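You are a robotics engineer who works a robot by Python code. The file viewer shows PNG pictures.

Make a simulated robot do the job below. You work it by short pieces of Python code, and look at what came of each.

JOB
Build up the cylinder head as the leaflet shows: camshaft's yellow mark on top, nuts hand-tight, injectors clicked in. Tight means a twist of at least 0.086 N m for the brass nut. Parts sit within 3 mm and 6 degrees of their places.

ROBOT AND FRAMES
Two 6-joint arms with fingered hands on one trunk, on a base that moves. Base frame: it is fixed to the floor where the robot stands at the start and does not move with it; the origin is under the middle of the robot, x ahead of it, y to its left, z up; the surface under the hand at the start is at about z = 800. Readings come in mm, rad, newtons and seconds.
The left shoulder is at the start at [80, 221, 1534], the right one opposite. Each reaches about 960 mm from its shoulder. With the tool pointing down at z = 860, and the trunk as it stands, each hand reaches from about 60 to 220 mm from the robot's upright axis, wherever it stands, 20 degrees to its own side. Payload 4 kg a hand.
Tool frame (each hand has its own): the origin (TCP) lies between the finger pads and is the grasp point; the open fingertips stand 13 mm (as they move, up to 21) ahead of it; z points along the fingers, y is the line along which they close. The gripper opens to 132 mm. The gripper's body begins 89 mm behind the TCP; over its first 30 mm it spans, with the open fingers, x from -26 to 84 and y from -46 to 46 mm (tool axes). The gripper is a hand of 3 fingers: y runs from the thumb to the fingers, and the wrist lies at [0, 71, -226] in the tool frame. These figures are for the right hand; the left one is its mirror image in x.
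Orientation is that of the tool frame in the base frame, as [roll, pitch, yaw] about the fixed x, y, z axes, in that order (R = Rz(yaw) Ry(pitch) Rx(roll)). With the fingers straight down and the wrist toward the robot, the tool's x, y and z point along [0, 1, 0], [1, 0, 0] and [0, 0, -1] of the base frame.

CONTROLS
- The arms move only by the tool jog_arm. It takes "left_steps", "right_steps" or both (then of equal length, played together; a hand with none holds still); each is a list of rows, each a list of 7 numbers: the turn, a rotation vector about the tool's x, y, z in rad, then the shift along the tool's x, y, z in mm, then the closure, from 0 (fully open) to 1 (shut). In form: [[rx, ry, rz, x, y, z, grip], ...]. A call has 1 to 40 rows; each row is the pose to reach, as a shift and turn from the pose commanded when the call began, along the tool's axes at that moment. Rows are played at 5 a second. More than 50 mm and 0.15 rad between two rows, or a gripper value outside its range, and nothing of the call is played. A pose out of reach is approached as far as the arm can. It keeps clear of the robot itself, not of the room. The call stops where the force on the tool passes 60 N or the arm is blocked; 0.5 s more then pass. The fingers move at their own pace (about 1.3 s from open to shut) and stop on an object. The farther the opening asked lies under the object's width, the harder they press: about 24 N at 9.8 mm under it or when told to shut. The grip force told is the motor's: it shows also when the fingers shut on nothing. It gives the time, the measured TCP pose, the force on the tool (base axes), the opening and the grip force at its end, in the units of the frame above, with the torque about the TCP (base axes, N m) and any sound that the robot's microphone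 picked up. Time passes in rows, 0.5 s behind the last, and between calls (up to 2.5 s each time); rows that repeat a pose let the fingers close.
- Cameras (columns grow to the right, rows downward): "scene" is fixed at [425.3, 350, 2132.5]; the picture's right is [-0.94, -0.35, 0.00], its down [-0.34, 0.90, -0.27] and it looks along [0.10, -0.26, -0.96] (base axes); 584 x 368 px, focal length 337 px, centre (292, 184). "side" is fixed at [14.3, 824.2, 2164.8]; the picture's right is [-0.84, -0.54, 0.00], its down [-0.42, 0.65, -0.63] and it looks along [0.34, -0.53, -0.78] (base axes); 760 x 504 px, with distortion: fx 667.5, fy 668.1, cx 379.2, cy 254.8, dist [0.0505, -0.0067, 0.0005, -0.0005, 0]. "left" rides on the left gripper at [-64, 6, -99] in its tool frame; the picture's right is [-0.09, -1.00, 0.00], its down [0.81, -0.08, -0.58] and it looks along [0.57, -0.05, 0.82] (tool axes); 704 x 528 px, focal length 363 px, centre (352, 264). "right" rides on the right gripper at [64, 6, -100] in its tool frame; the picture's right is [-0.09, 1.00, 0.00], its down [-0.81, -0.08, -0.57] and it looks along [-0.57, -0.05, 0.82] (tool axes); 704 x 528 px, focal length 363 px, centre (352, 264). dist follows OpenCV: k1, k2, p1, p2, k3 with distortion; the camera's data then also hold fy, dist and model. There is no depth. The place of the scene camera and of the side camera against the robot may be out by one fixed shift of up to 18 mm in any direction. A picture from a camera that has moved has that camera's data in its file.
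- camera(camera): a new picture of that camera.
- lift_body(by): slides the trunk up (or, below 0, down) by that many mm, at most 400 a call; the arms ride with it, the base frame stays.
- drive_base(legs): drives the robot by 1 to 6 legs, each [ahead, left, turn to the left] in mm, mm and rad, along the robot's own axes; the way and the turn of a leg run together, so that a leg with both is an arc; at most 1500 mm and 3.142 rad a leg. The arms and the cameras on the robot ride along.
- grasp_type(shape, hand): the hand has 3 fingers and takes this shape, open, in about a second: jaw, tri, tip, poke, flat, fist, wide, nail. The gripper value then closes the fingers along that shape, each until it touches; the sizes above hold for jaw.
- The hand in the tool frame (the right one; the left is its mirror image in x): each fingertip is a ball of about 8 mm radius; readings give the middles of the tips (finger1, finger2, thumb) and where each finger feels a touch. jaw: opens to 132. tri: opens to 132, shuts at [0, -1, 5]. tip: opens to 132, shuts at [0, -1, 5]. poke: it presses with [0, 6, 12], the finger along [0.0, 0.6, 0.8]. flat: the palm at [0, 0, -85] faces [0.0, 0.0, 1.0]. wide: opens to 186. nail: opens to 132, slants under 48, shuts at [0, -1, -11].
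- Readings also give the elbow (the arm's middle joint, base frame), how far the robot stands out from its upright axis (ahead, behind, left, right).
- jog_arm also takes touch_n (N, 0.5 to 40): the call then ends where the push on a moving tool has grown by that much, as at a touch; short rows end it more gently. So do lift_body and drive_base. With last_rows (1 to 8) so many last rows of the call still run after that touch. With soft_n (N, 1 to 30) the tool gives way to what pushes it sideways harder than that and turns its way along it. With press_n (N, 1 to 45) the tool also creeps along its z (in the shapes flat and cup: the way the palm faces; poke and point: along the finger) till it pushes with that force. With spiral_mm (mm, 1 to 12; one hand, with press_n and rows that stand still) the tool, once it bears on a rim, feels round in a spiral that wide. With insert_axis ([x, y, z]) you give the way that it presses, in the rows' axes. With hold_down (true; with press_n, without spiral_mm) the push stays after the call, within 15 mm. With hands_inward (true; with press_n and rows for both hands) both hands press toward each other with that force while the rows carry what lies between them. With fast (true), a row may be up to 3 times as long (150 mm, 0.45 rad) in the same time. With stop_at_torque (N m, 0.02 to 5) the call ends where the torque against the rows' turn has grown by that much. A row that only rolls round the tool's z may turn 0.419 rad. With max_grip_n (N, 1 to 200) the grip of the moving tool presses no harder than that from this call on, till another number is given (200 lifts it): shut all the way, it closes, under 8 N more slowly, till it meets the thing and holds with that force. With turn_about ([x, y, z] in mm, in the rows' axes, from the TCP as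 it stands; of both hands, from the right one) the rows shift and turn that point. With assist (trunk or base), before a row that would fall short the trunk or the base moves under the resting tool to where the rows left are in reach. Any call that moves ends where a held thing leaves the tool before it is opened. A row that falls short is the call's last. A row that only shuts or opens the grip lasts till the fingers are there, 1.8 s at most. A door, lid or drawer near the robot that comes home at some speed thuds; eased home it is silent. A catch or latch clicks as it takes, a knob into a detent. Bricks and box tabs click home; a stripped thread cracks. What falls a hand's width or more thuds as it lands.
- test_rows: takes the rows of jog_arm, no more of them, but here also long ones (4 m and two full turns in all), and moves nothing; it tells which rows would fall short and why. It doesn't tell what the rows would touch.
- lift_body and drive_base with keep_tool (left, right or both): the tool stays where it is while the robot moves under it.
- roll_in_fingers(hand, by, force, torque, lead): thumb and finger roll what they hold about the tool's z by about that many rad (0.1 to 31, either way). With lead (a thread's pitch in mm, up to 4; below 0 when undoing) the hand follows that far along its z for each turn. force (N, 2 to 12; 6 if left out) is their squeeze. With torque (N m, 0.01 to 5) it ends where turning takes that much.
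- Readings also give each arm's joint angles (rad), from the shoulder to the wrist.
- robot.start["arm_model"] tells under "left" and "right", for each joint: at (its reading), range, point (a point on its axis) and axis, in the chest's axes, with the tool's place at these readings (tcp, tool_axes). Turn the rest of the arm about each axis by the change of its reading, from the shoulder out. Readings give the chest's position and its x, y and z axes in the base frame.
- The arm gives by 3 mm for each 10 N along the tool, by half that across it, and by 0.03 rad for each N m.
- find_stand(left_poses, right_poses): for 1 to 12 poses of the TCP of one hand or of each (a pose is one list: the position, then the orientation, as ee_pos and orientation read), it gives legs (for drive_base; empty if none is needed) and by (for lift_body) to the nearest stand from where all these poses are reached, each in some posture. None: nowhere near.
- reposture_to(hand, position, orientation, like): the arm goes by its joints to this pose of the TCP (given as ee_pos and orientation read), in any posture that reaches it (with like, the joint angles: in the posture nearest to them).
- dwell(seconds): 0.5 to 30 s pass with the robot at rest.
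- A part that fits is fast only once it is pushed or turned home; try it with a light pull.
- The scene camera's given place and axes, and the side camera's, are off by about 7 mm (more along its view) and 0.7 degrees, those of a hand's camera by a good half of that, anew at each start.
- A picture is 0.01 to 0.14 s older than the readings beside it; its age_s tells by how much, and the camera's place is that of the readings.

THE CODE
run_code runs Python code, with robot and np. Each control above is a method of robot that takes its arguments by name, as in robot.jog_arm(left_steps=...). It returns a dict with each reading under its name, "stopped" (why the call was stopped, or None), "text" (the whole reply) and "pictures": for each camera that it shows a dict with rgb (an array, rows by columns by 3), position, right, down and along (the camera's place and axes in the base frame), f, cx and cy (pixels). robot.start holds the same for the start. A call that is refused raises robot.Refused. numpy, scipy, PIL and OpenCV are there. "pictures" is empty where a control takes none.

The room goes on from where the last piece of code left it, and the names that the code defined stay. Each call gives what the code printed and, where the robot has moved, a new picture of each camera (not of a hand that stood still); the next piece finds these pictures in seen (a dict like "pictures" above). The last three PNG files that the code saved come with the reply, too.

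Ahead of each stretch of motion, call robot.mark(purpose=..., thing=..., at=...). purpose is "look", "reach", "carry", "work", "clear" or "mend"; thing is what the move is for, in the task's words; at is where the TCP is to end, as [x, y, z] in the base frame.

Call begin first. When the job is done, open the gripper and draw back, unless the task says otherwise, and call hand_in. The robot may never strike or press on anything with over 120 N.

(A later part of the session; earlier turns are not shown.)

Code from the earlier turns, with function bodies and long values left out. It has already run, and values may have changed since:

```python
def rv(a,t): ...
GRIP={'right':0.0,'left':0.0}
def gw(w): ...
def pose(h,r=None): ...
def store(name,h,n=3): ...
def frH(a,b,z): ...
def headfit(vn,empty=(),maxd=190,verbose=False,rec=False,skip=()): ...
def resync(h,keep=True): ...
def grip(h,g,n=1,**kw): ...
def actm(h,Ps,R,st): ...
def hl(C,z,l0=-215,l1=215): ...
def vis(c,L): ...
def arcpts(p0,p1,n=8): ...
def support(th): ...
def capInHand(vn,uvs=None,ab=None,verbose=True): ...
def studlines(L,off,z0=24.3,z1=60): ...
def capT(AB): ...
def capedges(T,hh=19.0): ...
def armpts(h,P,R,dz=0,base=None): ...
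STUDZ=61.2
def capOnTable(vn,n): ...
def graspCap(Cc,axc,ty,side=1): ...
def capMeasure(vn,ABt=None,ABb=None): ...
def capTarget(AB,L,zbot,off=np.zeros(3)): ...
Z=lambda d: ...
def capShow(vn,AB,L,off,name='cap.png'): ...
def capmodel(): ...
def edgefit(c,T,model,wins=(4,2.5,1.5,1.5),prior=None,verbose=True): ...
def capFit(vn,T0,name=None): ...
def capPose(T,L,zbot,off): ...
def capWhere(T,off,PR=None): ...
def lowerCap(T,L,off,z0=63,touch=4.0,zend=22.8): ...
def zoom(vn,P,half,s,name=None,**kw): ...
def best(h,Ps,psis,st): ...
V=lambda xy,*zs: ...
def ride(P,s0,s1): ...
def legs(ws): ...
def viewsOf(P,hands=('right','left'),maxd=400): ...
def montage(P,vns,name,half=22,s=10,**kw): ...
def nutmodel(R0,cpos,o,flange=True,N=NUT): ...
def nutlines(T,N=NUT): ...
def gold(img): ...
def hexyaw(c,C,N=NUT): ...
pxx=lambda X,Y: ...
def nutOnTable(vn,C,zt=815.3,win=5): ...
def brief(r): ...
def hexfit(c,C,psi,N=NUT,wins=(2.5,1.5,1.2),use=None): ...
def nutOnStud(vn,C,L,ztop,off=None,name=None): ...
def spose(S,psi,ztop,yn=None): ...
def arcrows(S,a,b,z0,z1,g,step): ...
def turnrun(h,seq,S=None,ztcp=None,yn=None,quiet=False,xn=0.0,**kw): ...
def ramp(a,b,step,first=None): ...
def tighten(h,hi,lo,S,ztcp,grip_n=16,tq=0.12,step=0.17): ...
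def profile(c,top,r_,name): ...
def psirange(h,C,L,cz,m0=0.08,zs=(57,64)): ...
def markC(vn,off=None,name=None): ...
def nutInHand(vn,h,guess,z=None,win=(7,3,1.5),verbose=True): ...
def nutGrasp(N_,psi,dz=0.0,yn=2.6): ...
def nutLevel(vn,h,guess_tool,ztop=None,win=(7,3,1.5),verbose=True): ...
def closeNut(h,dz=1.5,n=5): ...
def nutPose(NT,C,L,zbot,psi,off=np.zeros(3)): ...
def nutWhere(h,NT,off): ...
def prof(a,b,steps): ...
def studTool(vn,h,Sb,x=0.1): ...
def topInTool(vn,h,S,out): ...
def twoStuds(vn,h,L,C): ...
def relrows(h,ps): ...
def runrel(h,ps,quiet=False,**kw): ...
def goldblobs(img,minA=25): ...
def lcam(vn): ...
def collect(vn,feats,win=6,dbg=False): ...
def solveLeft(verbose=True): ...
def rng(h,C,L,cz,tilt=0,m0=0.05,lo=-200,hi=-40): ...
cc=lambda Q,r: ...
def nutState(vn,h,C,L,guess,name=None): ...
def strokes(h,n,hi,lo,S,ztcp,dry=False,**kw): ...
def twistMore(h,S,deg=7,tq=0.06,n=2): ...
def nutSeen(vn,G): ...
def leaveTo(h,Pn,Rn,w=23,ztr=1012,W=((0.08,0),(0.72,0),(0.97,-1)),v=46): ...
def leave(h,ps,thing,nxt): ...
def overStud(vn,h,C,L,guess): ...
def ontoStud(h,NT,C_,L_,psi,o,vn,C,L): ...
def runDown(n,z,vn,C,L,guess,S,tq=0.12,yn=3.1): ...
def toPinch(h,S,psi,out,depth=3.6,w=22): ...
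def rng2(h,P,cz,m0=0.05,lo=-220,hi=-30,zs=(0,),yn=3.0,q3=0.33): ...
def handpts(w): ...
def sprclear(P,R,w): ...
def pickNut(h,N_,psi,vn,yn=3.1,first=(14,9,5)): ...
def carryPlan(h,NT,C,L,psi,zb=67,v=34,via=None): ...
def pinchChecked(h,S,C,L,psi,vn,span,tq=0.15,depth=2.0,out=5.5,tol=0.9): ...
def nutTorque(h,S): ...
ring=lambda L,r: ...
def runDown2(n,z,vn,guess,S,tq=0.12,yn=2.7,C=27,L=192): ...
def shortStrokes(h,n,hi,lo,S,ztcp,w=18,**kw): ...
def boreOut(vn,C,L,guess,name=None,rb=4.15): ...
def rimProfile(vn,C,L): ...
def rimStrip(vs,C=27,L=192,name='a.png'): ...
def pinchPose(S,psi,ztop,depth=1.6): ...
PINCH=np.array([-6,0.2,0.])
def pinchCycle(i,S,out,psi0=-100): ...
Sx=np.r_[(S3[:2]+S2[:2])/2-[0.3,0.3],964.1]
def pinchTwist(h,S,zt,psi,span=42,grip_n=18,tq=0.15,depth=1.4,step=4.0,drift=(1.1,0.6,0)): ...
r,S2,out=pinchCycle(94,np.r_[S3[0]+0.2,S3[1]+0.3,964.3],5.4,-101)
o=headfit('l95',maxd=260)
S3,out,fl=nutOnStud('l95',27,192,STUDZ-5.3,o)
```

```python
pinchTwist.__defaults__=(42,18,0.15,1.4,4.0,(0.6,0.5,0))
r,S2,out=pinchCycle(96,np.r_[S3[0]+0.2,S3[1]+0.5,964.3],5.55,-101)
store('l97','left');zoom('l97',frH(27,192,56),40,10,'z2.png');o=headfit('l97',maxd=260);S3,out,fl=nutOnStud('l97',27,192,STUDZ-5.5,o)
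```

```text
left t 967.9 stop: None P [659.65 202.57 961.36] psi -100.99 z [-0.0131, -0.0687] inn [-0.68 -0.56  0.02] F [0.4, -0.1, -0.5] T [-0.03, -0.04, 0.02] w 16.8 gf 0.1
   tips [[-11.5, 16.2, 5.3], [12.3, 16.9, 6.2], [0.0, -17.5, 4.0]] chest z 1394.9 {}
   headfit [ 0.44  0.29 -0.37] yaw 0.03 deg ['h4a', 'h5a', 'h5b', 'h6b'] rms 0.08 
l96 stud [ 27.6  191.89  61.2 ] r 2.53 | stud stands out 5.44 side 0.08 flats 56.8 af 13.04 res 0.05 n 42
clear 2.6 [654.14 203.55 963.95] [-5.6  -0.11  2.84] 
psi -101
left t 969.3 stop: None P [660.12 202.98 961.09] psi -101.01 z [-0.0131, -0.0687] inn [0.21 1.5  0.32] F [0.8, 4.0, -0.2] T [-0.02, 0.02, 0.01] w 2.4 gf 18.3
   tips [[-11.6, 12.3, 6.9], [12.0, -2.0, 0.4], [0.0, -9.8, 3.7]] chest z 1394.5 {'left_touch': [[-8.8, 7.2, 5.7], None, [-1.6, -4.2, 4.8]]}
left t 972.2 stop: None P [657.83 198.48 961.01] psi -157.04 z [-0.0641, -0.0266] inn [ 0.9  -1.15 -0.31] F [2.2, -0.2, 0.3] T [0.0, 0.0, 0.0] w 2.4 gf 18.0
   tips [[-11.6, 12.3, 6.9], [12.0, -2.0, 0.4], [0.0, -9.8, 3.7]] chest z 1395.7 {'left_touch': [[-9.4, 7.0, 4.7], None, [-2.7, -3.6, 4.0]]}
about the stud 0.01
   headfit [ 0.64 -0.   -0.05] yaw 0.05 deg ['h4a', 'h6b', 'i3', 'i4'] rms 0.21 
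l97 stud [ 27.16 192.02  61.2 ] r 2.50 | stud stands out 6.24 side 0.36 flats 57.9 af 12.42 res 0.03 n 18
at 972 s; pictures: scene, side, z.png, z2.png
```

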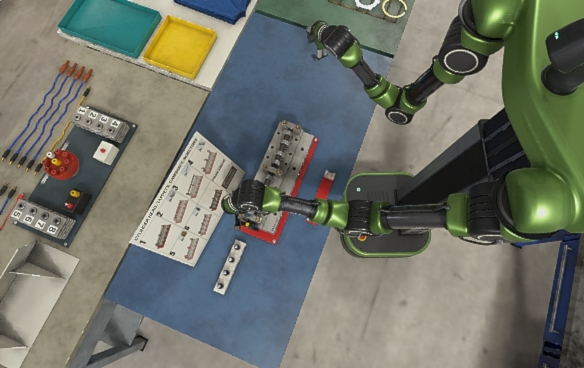

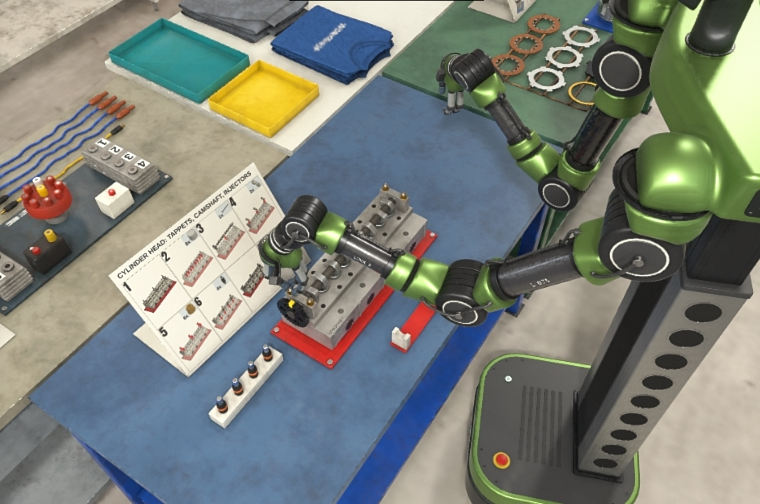

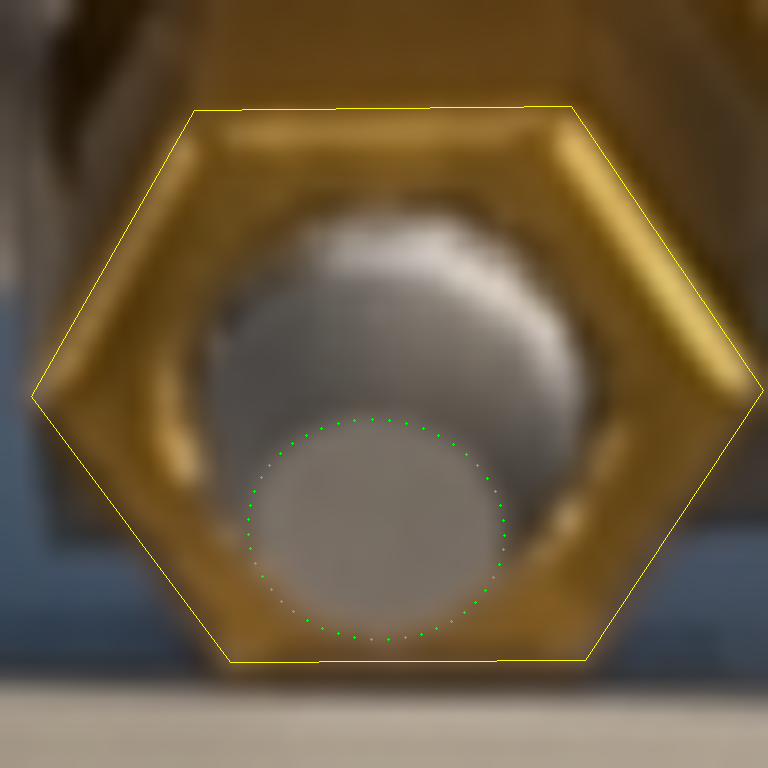

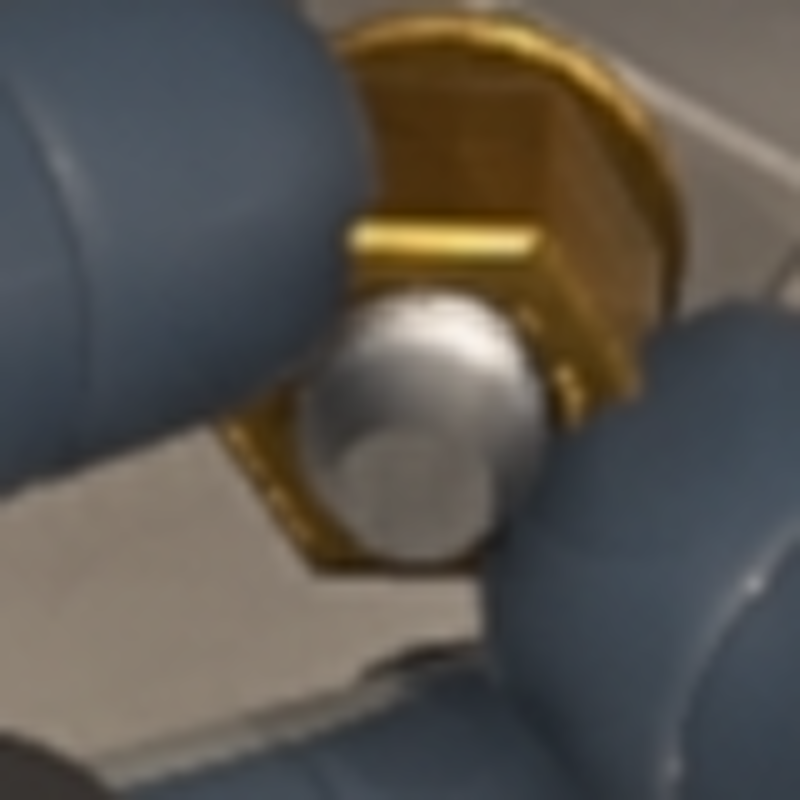

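```python
Sx=np.r_[S3[0]+0.1,S3[1]+0.5,964.2];psi0=-100.5
ps=toPinch('left',Sx,psi0,5.6,depth=2.6,w=18);r=runrel('left',ps)
S2,out,fl=nutState('l98','left',27,192,5.6,'z.png');P,R=pose('left');print(S2,R.T@(S2-[0,0,out]-P))
r=pinchTwist('left',S2,S2[2]-out,psi0,span=32,step=4.0,tq=0.15,depth=2.5);print('about the stud %.2f'%nutTorque('left',S2))
store('l99','left');zoom('l99',frH(27,192,56),40,10,'z2.png');o=headfit('l99',maxd=260);S3,out,fl=nutOnStud('l99',27,192,STUDZ-5.5,o)
```

```text
left t 975.2 stop: None P [659.92 203.1  961.45] psi -100.54 z [-0.0116, -0.0697] inn [-0.04  0.39  0.98] F [0.4, -0.5, -0.4] T [-0.02, -0.01, 0.03] w 19.6 gf 0.1
   tips [[-11.6, 16.6, 5.0], [12.1, 16.4, 5.1], [0.0, -18.1, 4.3]] chest z 1395.7 {}
   headfit [ 0.86  0.18 -0.73] yaw 0.17 deg ['h4a', 'h5a', 'h5b', 'h6b'] rms 0.18 
l98 stud [ 27.96 191.78  61.2 ] r 2.52 | stud stands out 5.79 side 0.13 flats 58.1 af 12.96 res 0.08 n 42
[654.91 203.32 963.59] [-4.98  0.44  3.68]
left t 976.6 stop: None P [660.5  202.53 960.31] psi -100.55 z [-0.0118, -0.0696] inn [-1.36  0.43  0.05] F [1.0, 0.6, -0.5] T [0.01, -0.01, 0.0] w 7.1 gf 8.3
   tips [[-12.5, 11.0, 5.3], [11.4, 4.1, 3.0], [-0.1, -11.9, 3.8]] chest z 1395.7 {'left_touch': [[-8.5, 6.8, 4.9], None, [-2.6, -6.0, 2.4]]}
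left t 978.8 stop: None P [659.72 199.82 960.34] psi -132.45 z [-0.0474, -0.052] inn [ 0.56 -0.61  0.11] F [0.4, -0.5, -0.3] T [0.0, 0.0, 0.1] w 4.4 gf 18.1
   tips [[-12.2, 12.4, 5.3], [11.9, -1.6, 1.5], [0.1, -10.3, 3.1]] chest z 1395.7 {'left_touch': [[-9.9, 7.3, 5.2], None, [-1.0, -5.2, 2.7]]}
about the stud 0.10
   headfit [0.2  0.5  0.12] yaw -0.29 deg ['h4b', 'h5b', 'h6b', 'i3', 'i4'] rms 0.17 
l99 stud [ 27.27 192.06  61.2 ] r 2.52 | stud stands out 6.32 side 0.19 flats 34.7 af 12.42 res 0.02 n 23
at 979 s; pictures: scene, left, side, z.png, z2.png
```

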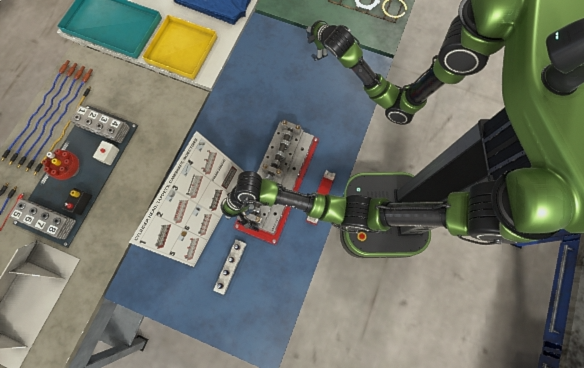

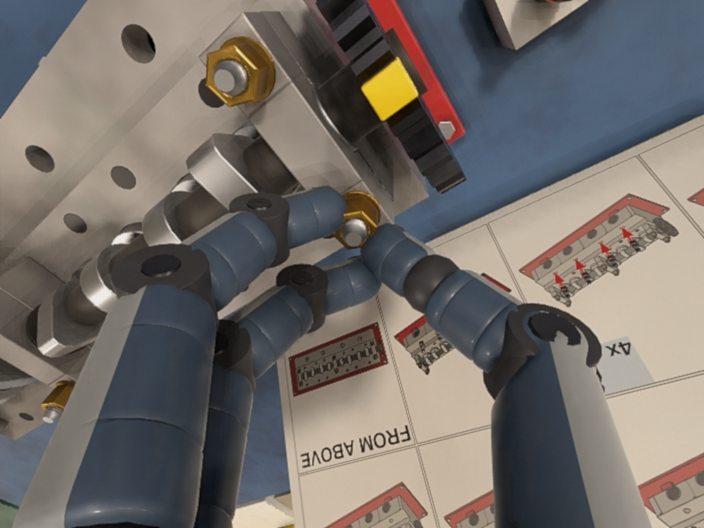

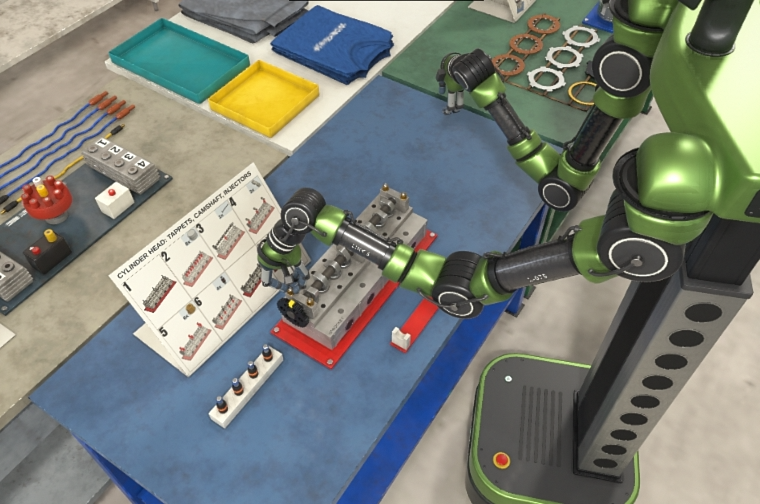

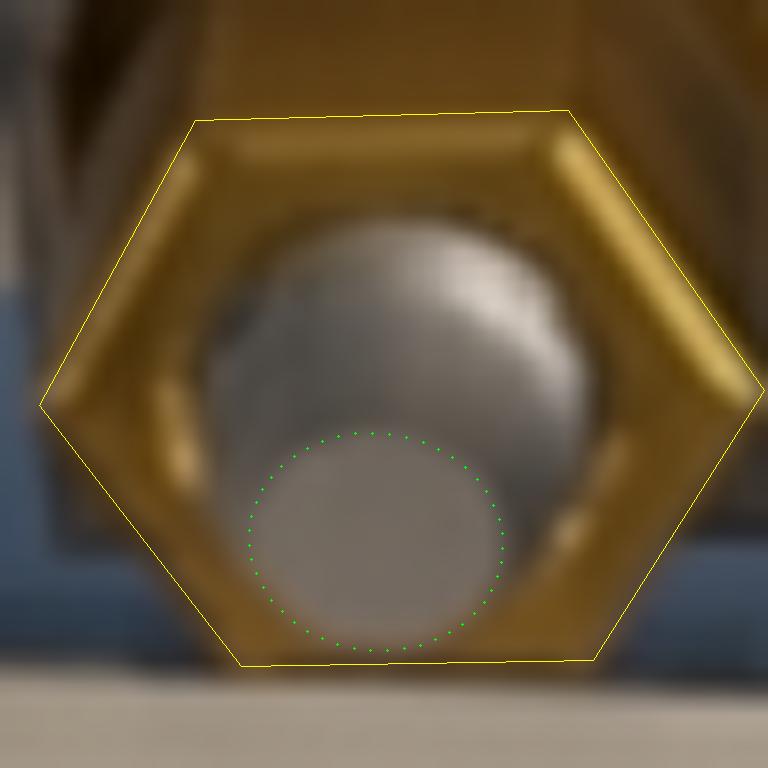

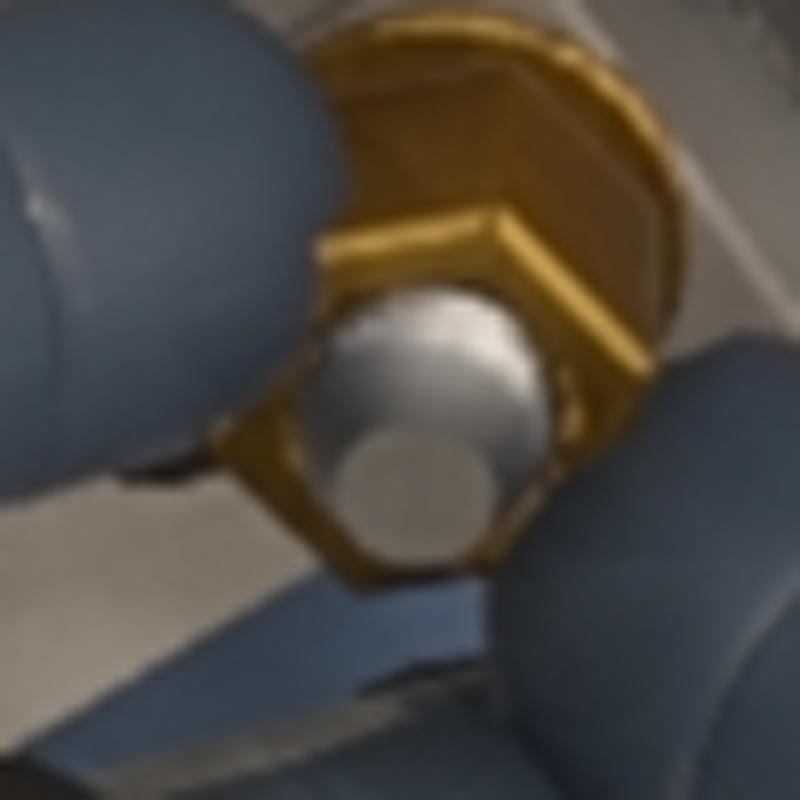

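```python
r=twistMore('left',S3,6,0.08,n=2);brief(r);print('about the stud %.2f'%nutTorque('left',S3))
store('l100','left',8);zoom('l100',frH(27,192,56),40,10,'z2.png');o=headfit('l100',maxd=260);S3,out,fl=nutOnStud('l100',27,192,STUDZ-5.5,o);markC('l100',o)
```

```text
left t 979.7 stop: None P [659.3  198.98 960.38] psi -138.38 z [-0.0537, -0.0461] inn [ 0.17 -0.91  0.16] F [1.0, -1.5, 0.5] T [-0.01, 0.0, 0.09] w 4.4 gf 18.0
   tips [[-12.2, 12.4, 5.3], [11.9, -1.6, 1.5], [0.1, -10.3, 2.2]] chest z 1395.0 {'left_touch': [[-11.2, 6.9, 4.7], None, [-2.3, -6.9, 3.4]]}
['clock: 979.7', "left joints allow a turn about the tool's z of: [0.349, -1.571]"]
about the stud 0.09
   headfit [ 0.04  1.28 -0.1 ] yaw -0.25 deg ['h4b', 'h5a', 'h5b', 'h6b', 'i3', 'i4'] rms 0.22 
l100 stud [ 27.12 191.83  61.2 ] r 2.53 | stud stands out 6.12 side 0.08 flats 35.9 af 12.69 res 0.06 n 23
l100 mark turned by -3.00 deg (miss 0.7 px, area 1907)
at 980 s; pictures: scene, left, side, z2.png
```

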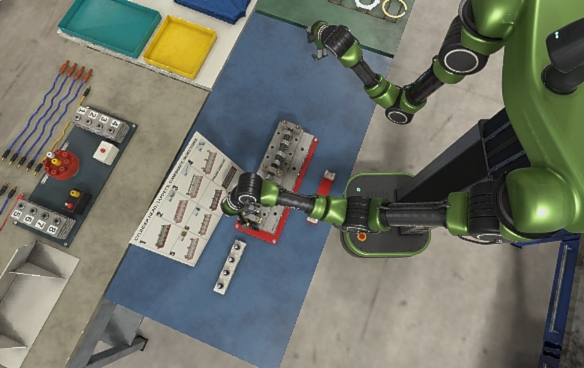

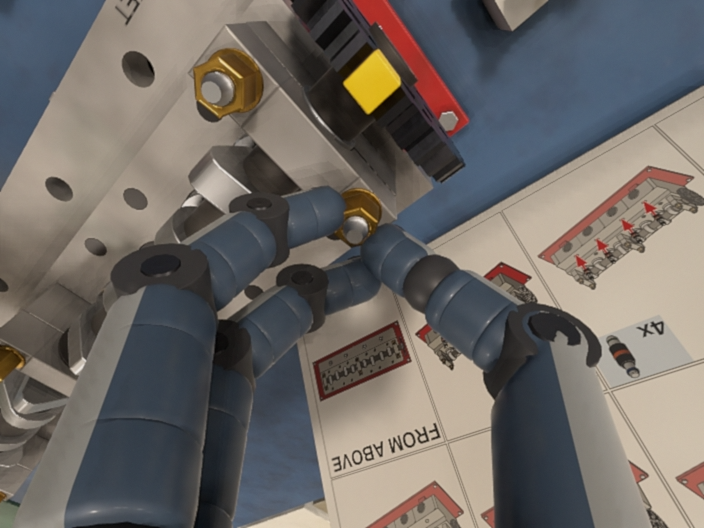

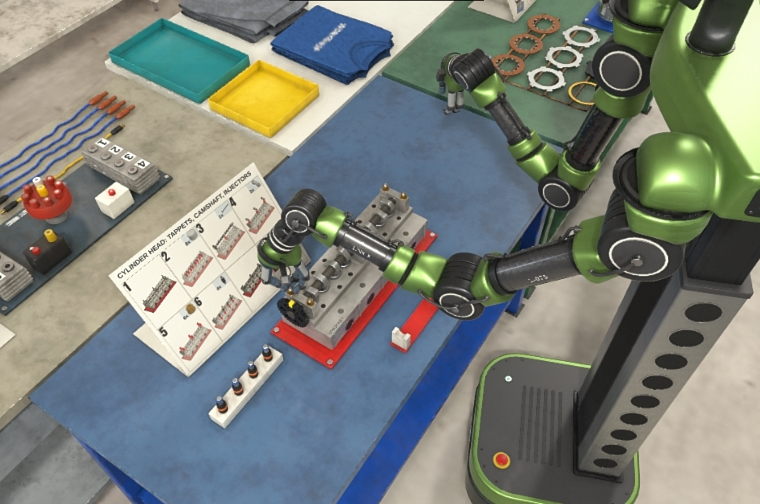

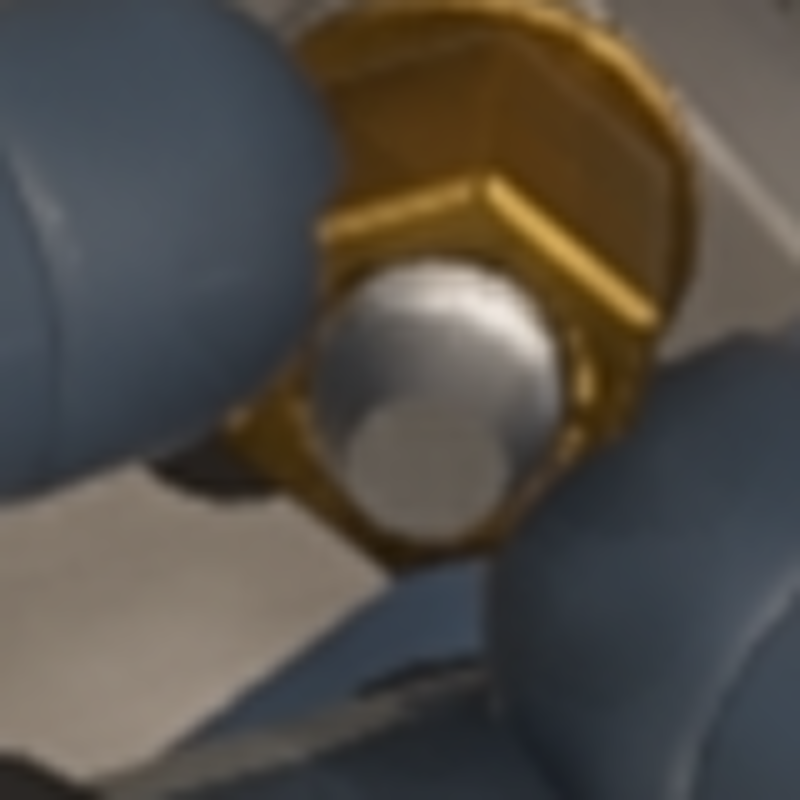

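```python
r=grip('left',1.0,n=3,max_grip_n=26);print('about the stud %.2f'%nutTorque('left',S3))
store('l101','left',4);zoom('l101',frH(27,192,56),40,10,'z2.png');o=headfit('l101',maxd=260);S3,out,fl=nutOnStud('l101',27,192,STUDZ-5.5,o)
```

```text
left t 980.6 stop: None P [659.41 194.6  960.3 ] psi -138.42 z [-0.0543, -0.0462] inn [ 0.73 -4.38 -0.55] F [2.7, -5.9, -0.5] T [-0.04, 0.01, 0.03] w 4.4 gf 23.9
   tips [[-12.2, 10.4, 5.0], [11.7, -2.5, -0.1], [0.1, -8.0, 2.0]] chest z 1394.9 {'left_mean force': [1.37, -3.79, 0.01], 'left_touch': [[-10.6, 4.8, 5.0], None, [-2.4, -5.0, 1.6]], 'right_mean force': [0.04, -0.13, 0.0]}
about the stud 0.02
   headfit [-0.05 -0.15 -0.21] yaw 0.14 deg ['h4b', 'h5a', 'h5b', 'h6b', 'i3', 'i4'] rms 0.21 
l101 stud [ 27.05 191.77  61.2 ] r 2.53 | stud stands out 5.70 side 0.12 flats 36.5 af 13.05 res 0.02 n 18
at 981 s; pictures: scene, side, z2.png
```

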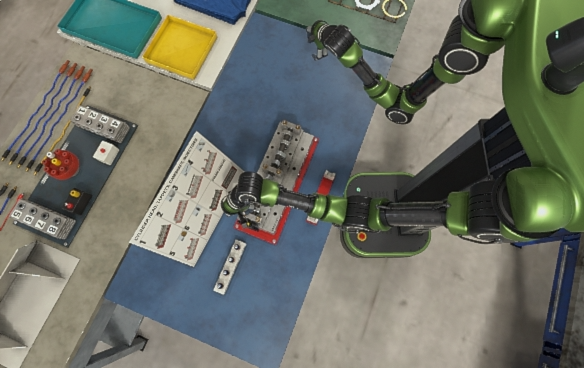

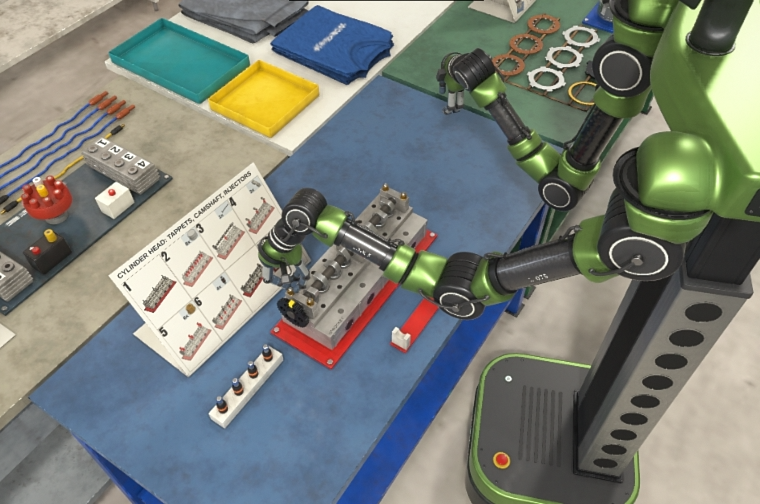

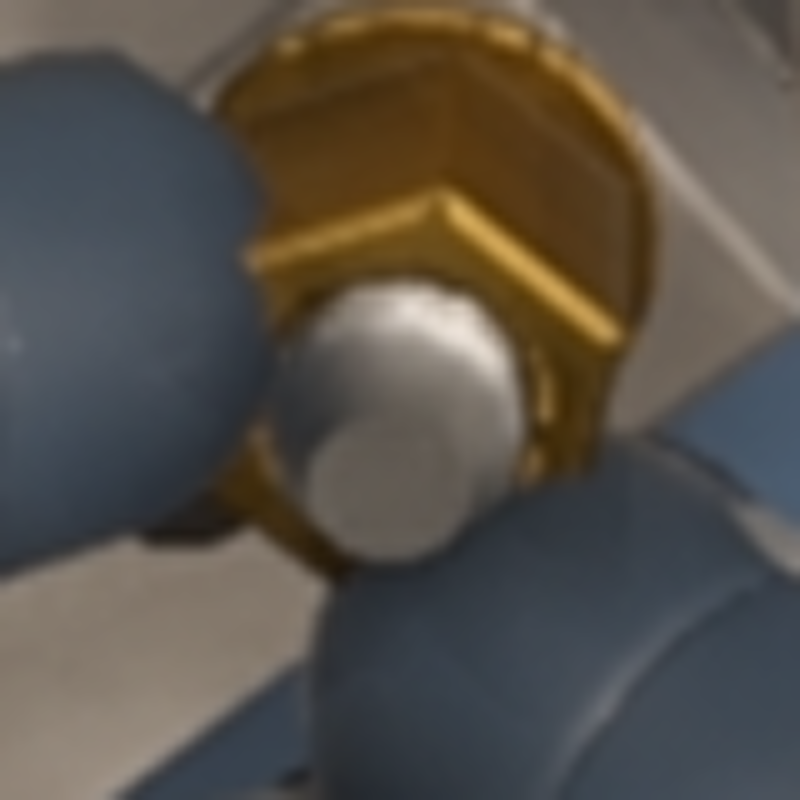

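```python
robot.mark(purpose='mend',thing='brass nut',at=[float(x) for x in pose('left')[0]])
r=grip('left',gw(18));resync('left',keep=True)
S2,out,fl=nutState('l102','left',27,192,5.8);P,R=pose('left');print(S2,R.T@(S2-[0,0,5.7]-P))
psi=-113
ps=toPinch('left',S2,psi,5.7,depth=2.4,w=18)[1:];r=runrel('left',ps)
S2,out,fl=nutState('l103','left',27,192,5.8,'z.png');P,R=pose('left');print(S2,R.T@(S2-[0,0,5.7]-P))
```

```text
left t 982.3 stop: None P [659.45 194.89 960.2 ] psi -138.42 z [-0.0548, -0.0457] inn [ 0.28  1.92 -0.64] F [-0.1, 0.3, 0.7] T [-0.02, 0.02, -0.05] w 18.4 gf 0.1
   tips [[-11.5, 17.3, 5.0], [12.2, 17.3, 4.7], [0.1, -18.1, 4.3]] chest z 1394.7 {'left_mean force': [1.01, -2.24, -0.03], 'right_mean force': [0.21, -0.2, 0.06]}
   headfit [ 0.58 -0.35 -0.35] yaw -0.01 deg ['h4a', 'h4b', 'h5b', 'h6a', 'h6b', 'i3', 'i4'] rms 1.36 
l102 stud [ 27.15 191.89  61.2 ] r 2.47 | stud stands out 5.78 side 0.04 flats 36.9 af 12.94 res 0.06 n 34
[653.82 202.92 963.97] [-9.15 -0.2   1.62]
left t 983.7 stop: None P [659.11 203.98 961.1 ] psi -113.03 z [-0.0265, -0.0653] inn [-1.24  3.23  1.71] F [-1.0, -0.4, 0.4] T [0.03, 0.02, 0.03] w 18.4 gf 0.0
   tips [[-11.5, 17.3, 5.0], [12.2, 17.3, 4.7], [0.1, -18.1, 4.3]] chest z 1394.7 {}
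   headfit [ 0.56 -0.01 -1.22] yaw 0.10 deg ['h4b', 'h5b', 'h6b'] rms 0.08 
l103 stud [ 27.76 191.78  61.2 ] r 2.50 | stud stands out 5.84 side 0.15 flats 36.5 af 12.90 res 0.08 n 42
[654.4  203.14 963.1 ] [-4.01  2.35  3.87]
at 984 s; pictures: scene, left, side, z.png
```

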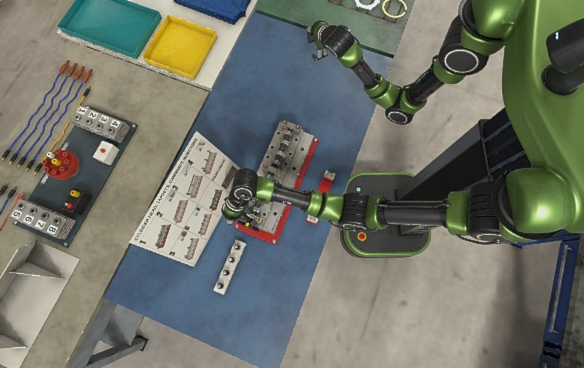

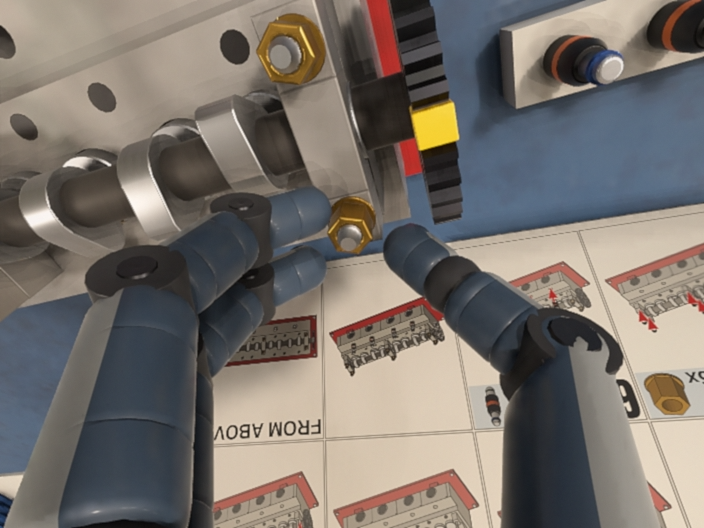

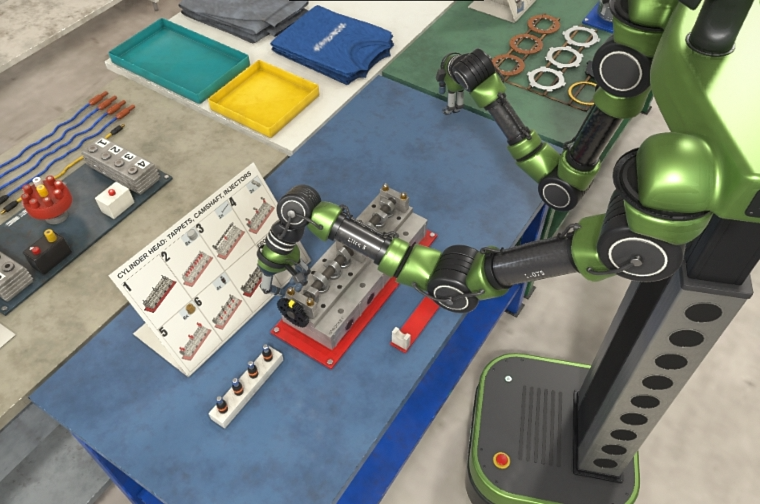

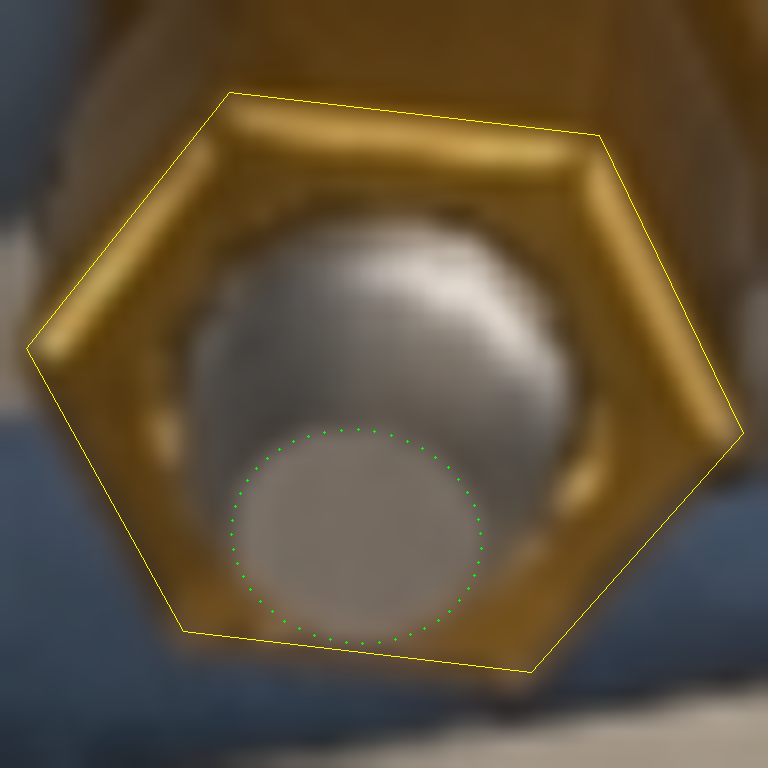

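```python
def pinchChecked(h,S,C,L,psi,vn,depth=2.0,out=5.5,tol=0.9,gn=18):
    P,R=pinchPose(S,psi,S[2]-out,depth);runrel(h,[(P,R,GRIP[h])])
    S2,o_,fl=nutState(vn,h,C,L,out);P,R=pose(h);t=R.T@(S2-[0,0,out]-P);print('nut in tool',t)
    rows=[(P,R,1.0)]
    if np.abs(t-[PINCH[0],PINCH[1]-0.15,depth]).max()>tol:
        P,R=pinchPose(S2,psi,S2[2]-out,depth);rows=[(P,R,GRIP[h]),(P,R,1.0)]
    runrel(h,rows,max_grip_n=gn)
    S3,o_,fl=nutState(vn+'b',h,C,L,out);P,R=pose(h);print('nut in tool, shut',R.T@(S3-[0,0,out]-P))
    return S2,S3
robot.mark(purpose='work',thing='brass nut',at=[float(x) for x in pose('left')[0]])
S2,S3=pinchChecked('left',S2+[-0.2,0,0.3],27,192,-113,'l104',depth=2.4,out=5.7,gn=26)
zoom('l104b',frH(27,192,56),40,10,'z2.png')
```

```text
left t 984.5 stop: None P [659.48 200.79 960.14] psi -113.02 z [-0.0268, -0.0653] inn [-1.3  -0.74  0.17] F [0.3, 0.1, -0.7] T [0.0, 0.0, 0.01] w 18.4 gf 0.1
   tips [[-11.5, 17.3, 5.0], [12.2, 17.3, 4.7], [0.1, -18.1, 4.3]] chest z 1394.7 {}
   headfit [ 0.85  0.07 -0.62] yaw -0.02 deg ['h4b', 'h5b', 'h6b'] rms 0.06 
l104 stud [ 27.76 191.8   61.2 ] r 2.50 | stud stands out 5.67 side 0.13 flats 36.7 af 13.00 res 0.07 n 42
nut in tool [-5.36 -0.53  2.1 ]
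left t 985.7 stop: None P [659.51 201.39 960.18] psi -113.02 z [-0.0261, -0.0662] inn [0.13 2.38 0.15] F [1.8, 3.4, 0.1] T [0.02, -0.03, 0.03] w 4.2 gf 19.5
   tips [[-11.4, 12.3, 4.9], [13.1, 0.3, 1.3], [0.4, -11.2, 3.2]] chest z 1394.2 {'left_mean force': [0.84, 1.07, 0.25], 'left_touch': [[-8.7, 7.2, 5.3], None, [-0.3, -9.1, 8.0]], 'right_mean force': [0.01, -0.02, 0.0]}
   headfit [ 0.17 -0.89  0.23] yaw 0.02 deg ['h4a', 'h4b', 'h5b', 'h6b'] rms 0.19 
l104b stud [ 27.63 191.73  61.2 ] r 2.53 | stud stands out 6.02 side 0.21 flats 36.4 af 12.60 res 0.03 n 28
nut in tool, shut [-5.5   1.34  1.41]
at 986 s; pictures: scene, left, side, z2.png
```

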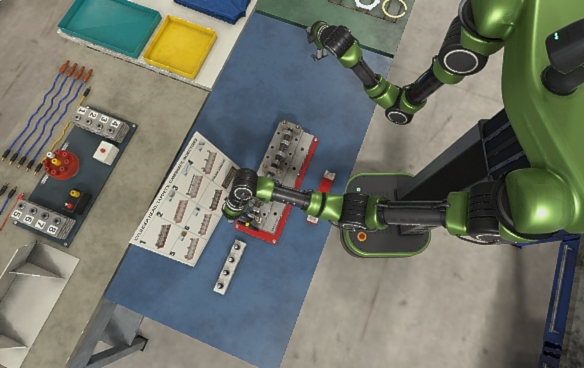

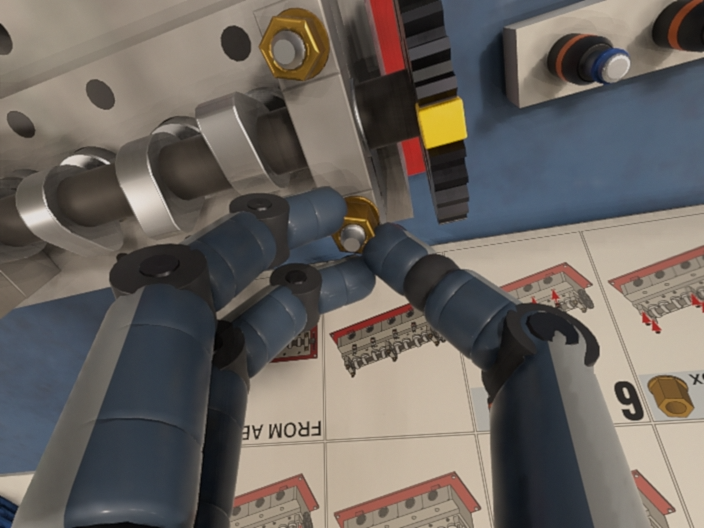

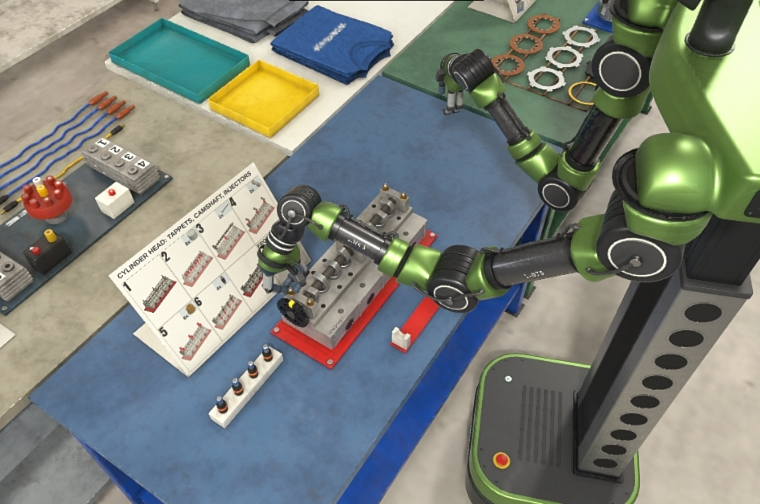

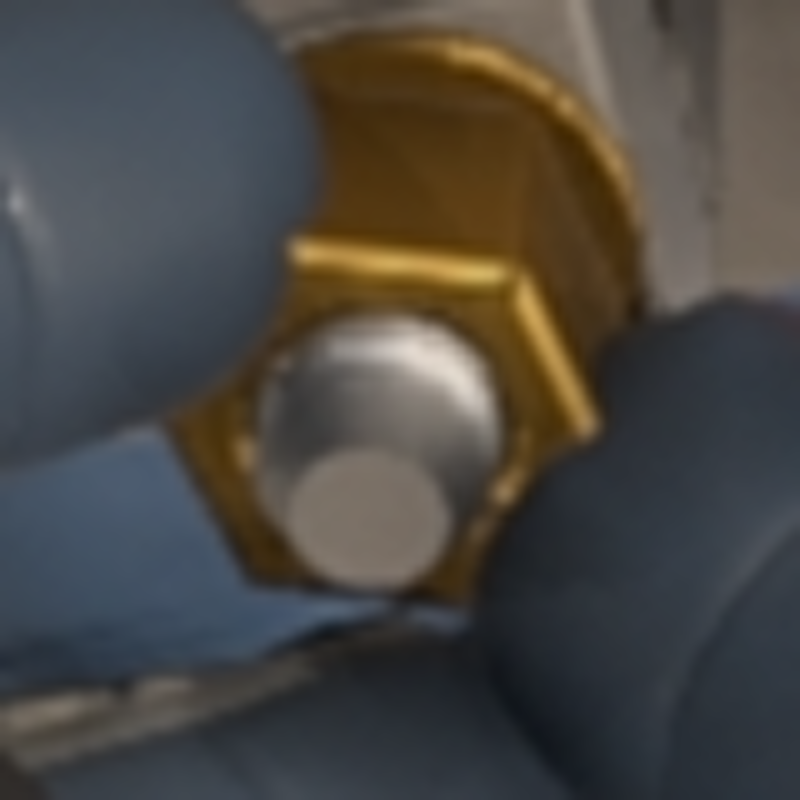

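```python
def twistUp(h,S,deg,n,dz=0.0,tq=0.16,dxy=(0,0)):
    P1,R1=pose(h);ps=[]
    for i,a in enumerate(np.arange(1,n+1)*deg/n):
        Zr=rv([0,0,1],-np.radians(a));Q=np.r_[S[:2],P1[2]];ps.append((Q+Zr@(P1-Q)+[0,0,dz*min(1,(i+1)/2)]+np.r_[dxy,0]*(i+1)/n,Zr@R1,1.0))
    return runrel(h,ps,stop_at_torque=tq)
r=twistUp('left',S3,13,4,1.0,dxy=(0.3,0.5));print('about the stud %.2f'%nutTorque('left',S3))
store('l105','left',4);zoom('l105',frH(27,192,56),40,10,'z2.png');o=headfit('l105',maxd=260);S3,out,fl=nutOnStud('l105',27,192,STUDZ-5.7,o);P,R=pose('left');print(R.T@(S3-[0,0,5.7]-P))
```

```text
left t 987.2 stop: stopped in row 4 (left hand): the torque grew by the amount asked; the commanded pose is now the measured one P [659.33 203.31 960.01] psi -122.35 z [-0.0349, -0.0561] inn [ 1.06 -0.08  0.48] F [1.8, 1.7, -0.5] T [-0.01, 0.0, 0.06] w 3.3 gf 24.2
   tips [[-11.4, 12.3, 4.9], [11.6, -4.2, -0.2], [0.0, -9.4, 3.3]] chest z 1394.3 {'left_touch': [[-10.2, 6.5, 6.0], None, [-0.3, -4.3, 3.4]], 'stopped in row 4 (left hand)': 'the torque grew by the amount asked; the commanded pose is now the measured one'}
about the stud 0.07
   headfit [ 0.6   0.35 -0.13] yaw -0.00 deg ['h4b', 'h5b', 'h6b'] rms 0.04 
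l105 stud [ 27.4  191.88  61.2 ] r 2.53 | stud stands out 6.12 side 0.23 flats 35.6 af 12.54 res 0.04 n 26
[-4.59  2.45  1.67]
at 987 s; pictures: scene, left, side, z2.png
```

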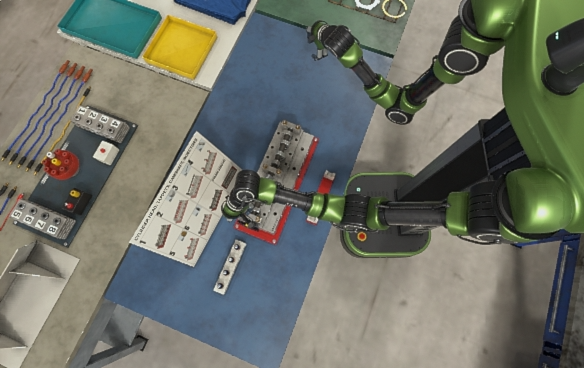

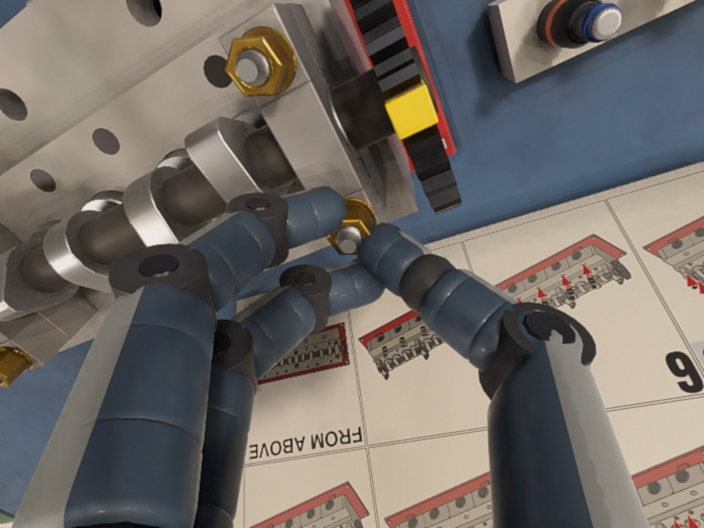

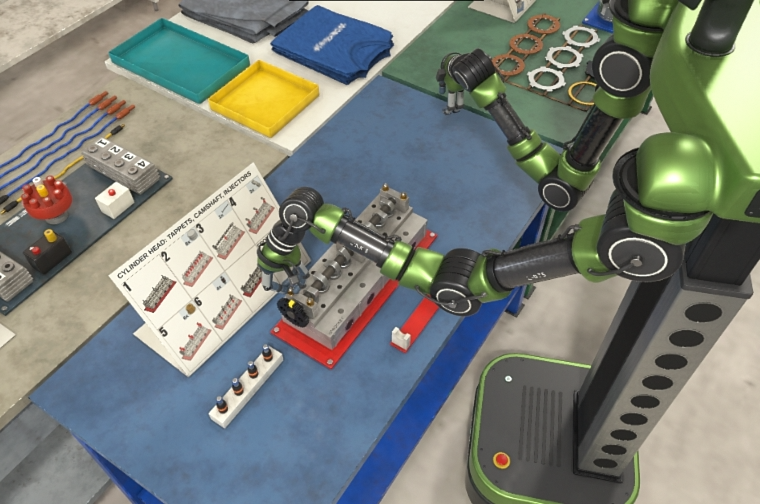

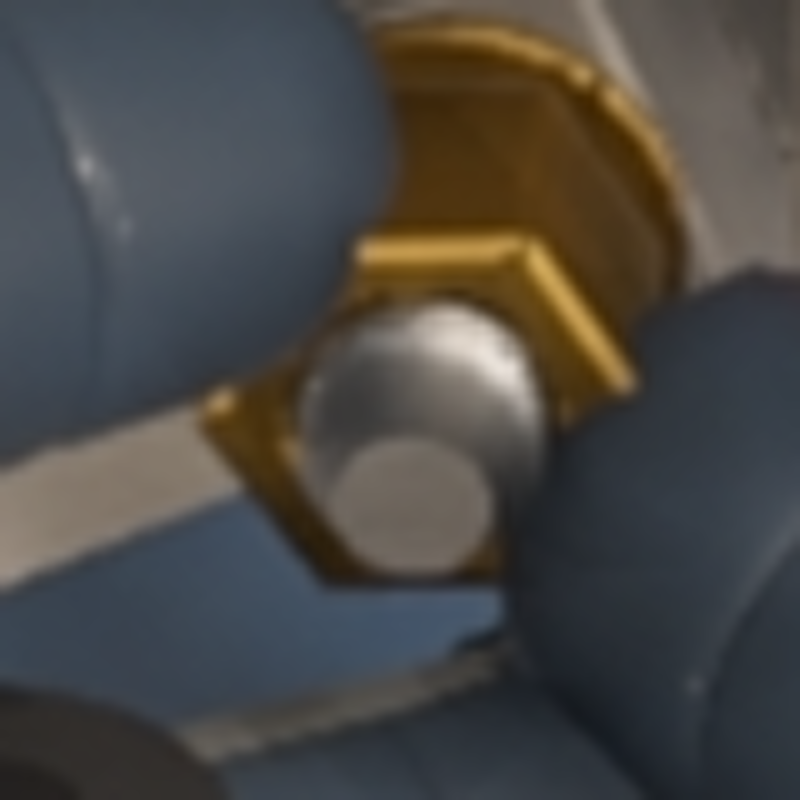

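```python
r=twistUp('left',S3,6,2,0.0,tq=0.13,dxy=(0.2,0.1));print('about the stud %.2f'%nutTorque('left',S3))
store('l106','left',4);zoom('l106',frH(27,192,56),40,10,'z2.png');o=headfit('l106',maxd=260);S3,out,fl=nutOnStud('l106',27,192,STUDZ-5.7,o);P,R=pose('left');print(R.T@(S3-[0,0,5.7]-P))
```

```text
left t 988.1 stop: None P [659.41 202.85 960.14] psi -128.25 z [-0.0399, -0.0514] inn [-0.27 -0.03  0.52] F [-0.2, 1.0, 0.1] T [-0.03, 0.02, 0.12] w 3.2 gf 24.3
   tips [[-11.5, 11.7, 6.1], [11.6, -4.2, -0.2], [0.0, -9.4, 3.3]] chest z 1394.2 {'left_touch': [[-10.1, 8.1, 5.8], None, [-0.1, -4.5, 3.7]]}
about the stud 0.13
   headfit [0.5  0.31 0.32] yaw -0.29 deg ['h4b', 'h5b', 'h6b', 'i3', 'i4'] rms 0.11 
l106 stud [ 27.37 192.04  61.2 ] r 2.51 | stud stands out 6.19 side 0.21 flats 33.4 af 12.49 res 0.03 n 24
[-4.82  2.6   1.36]
at 988 s; pictures: scene, left, side, z2.png
```

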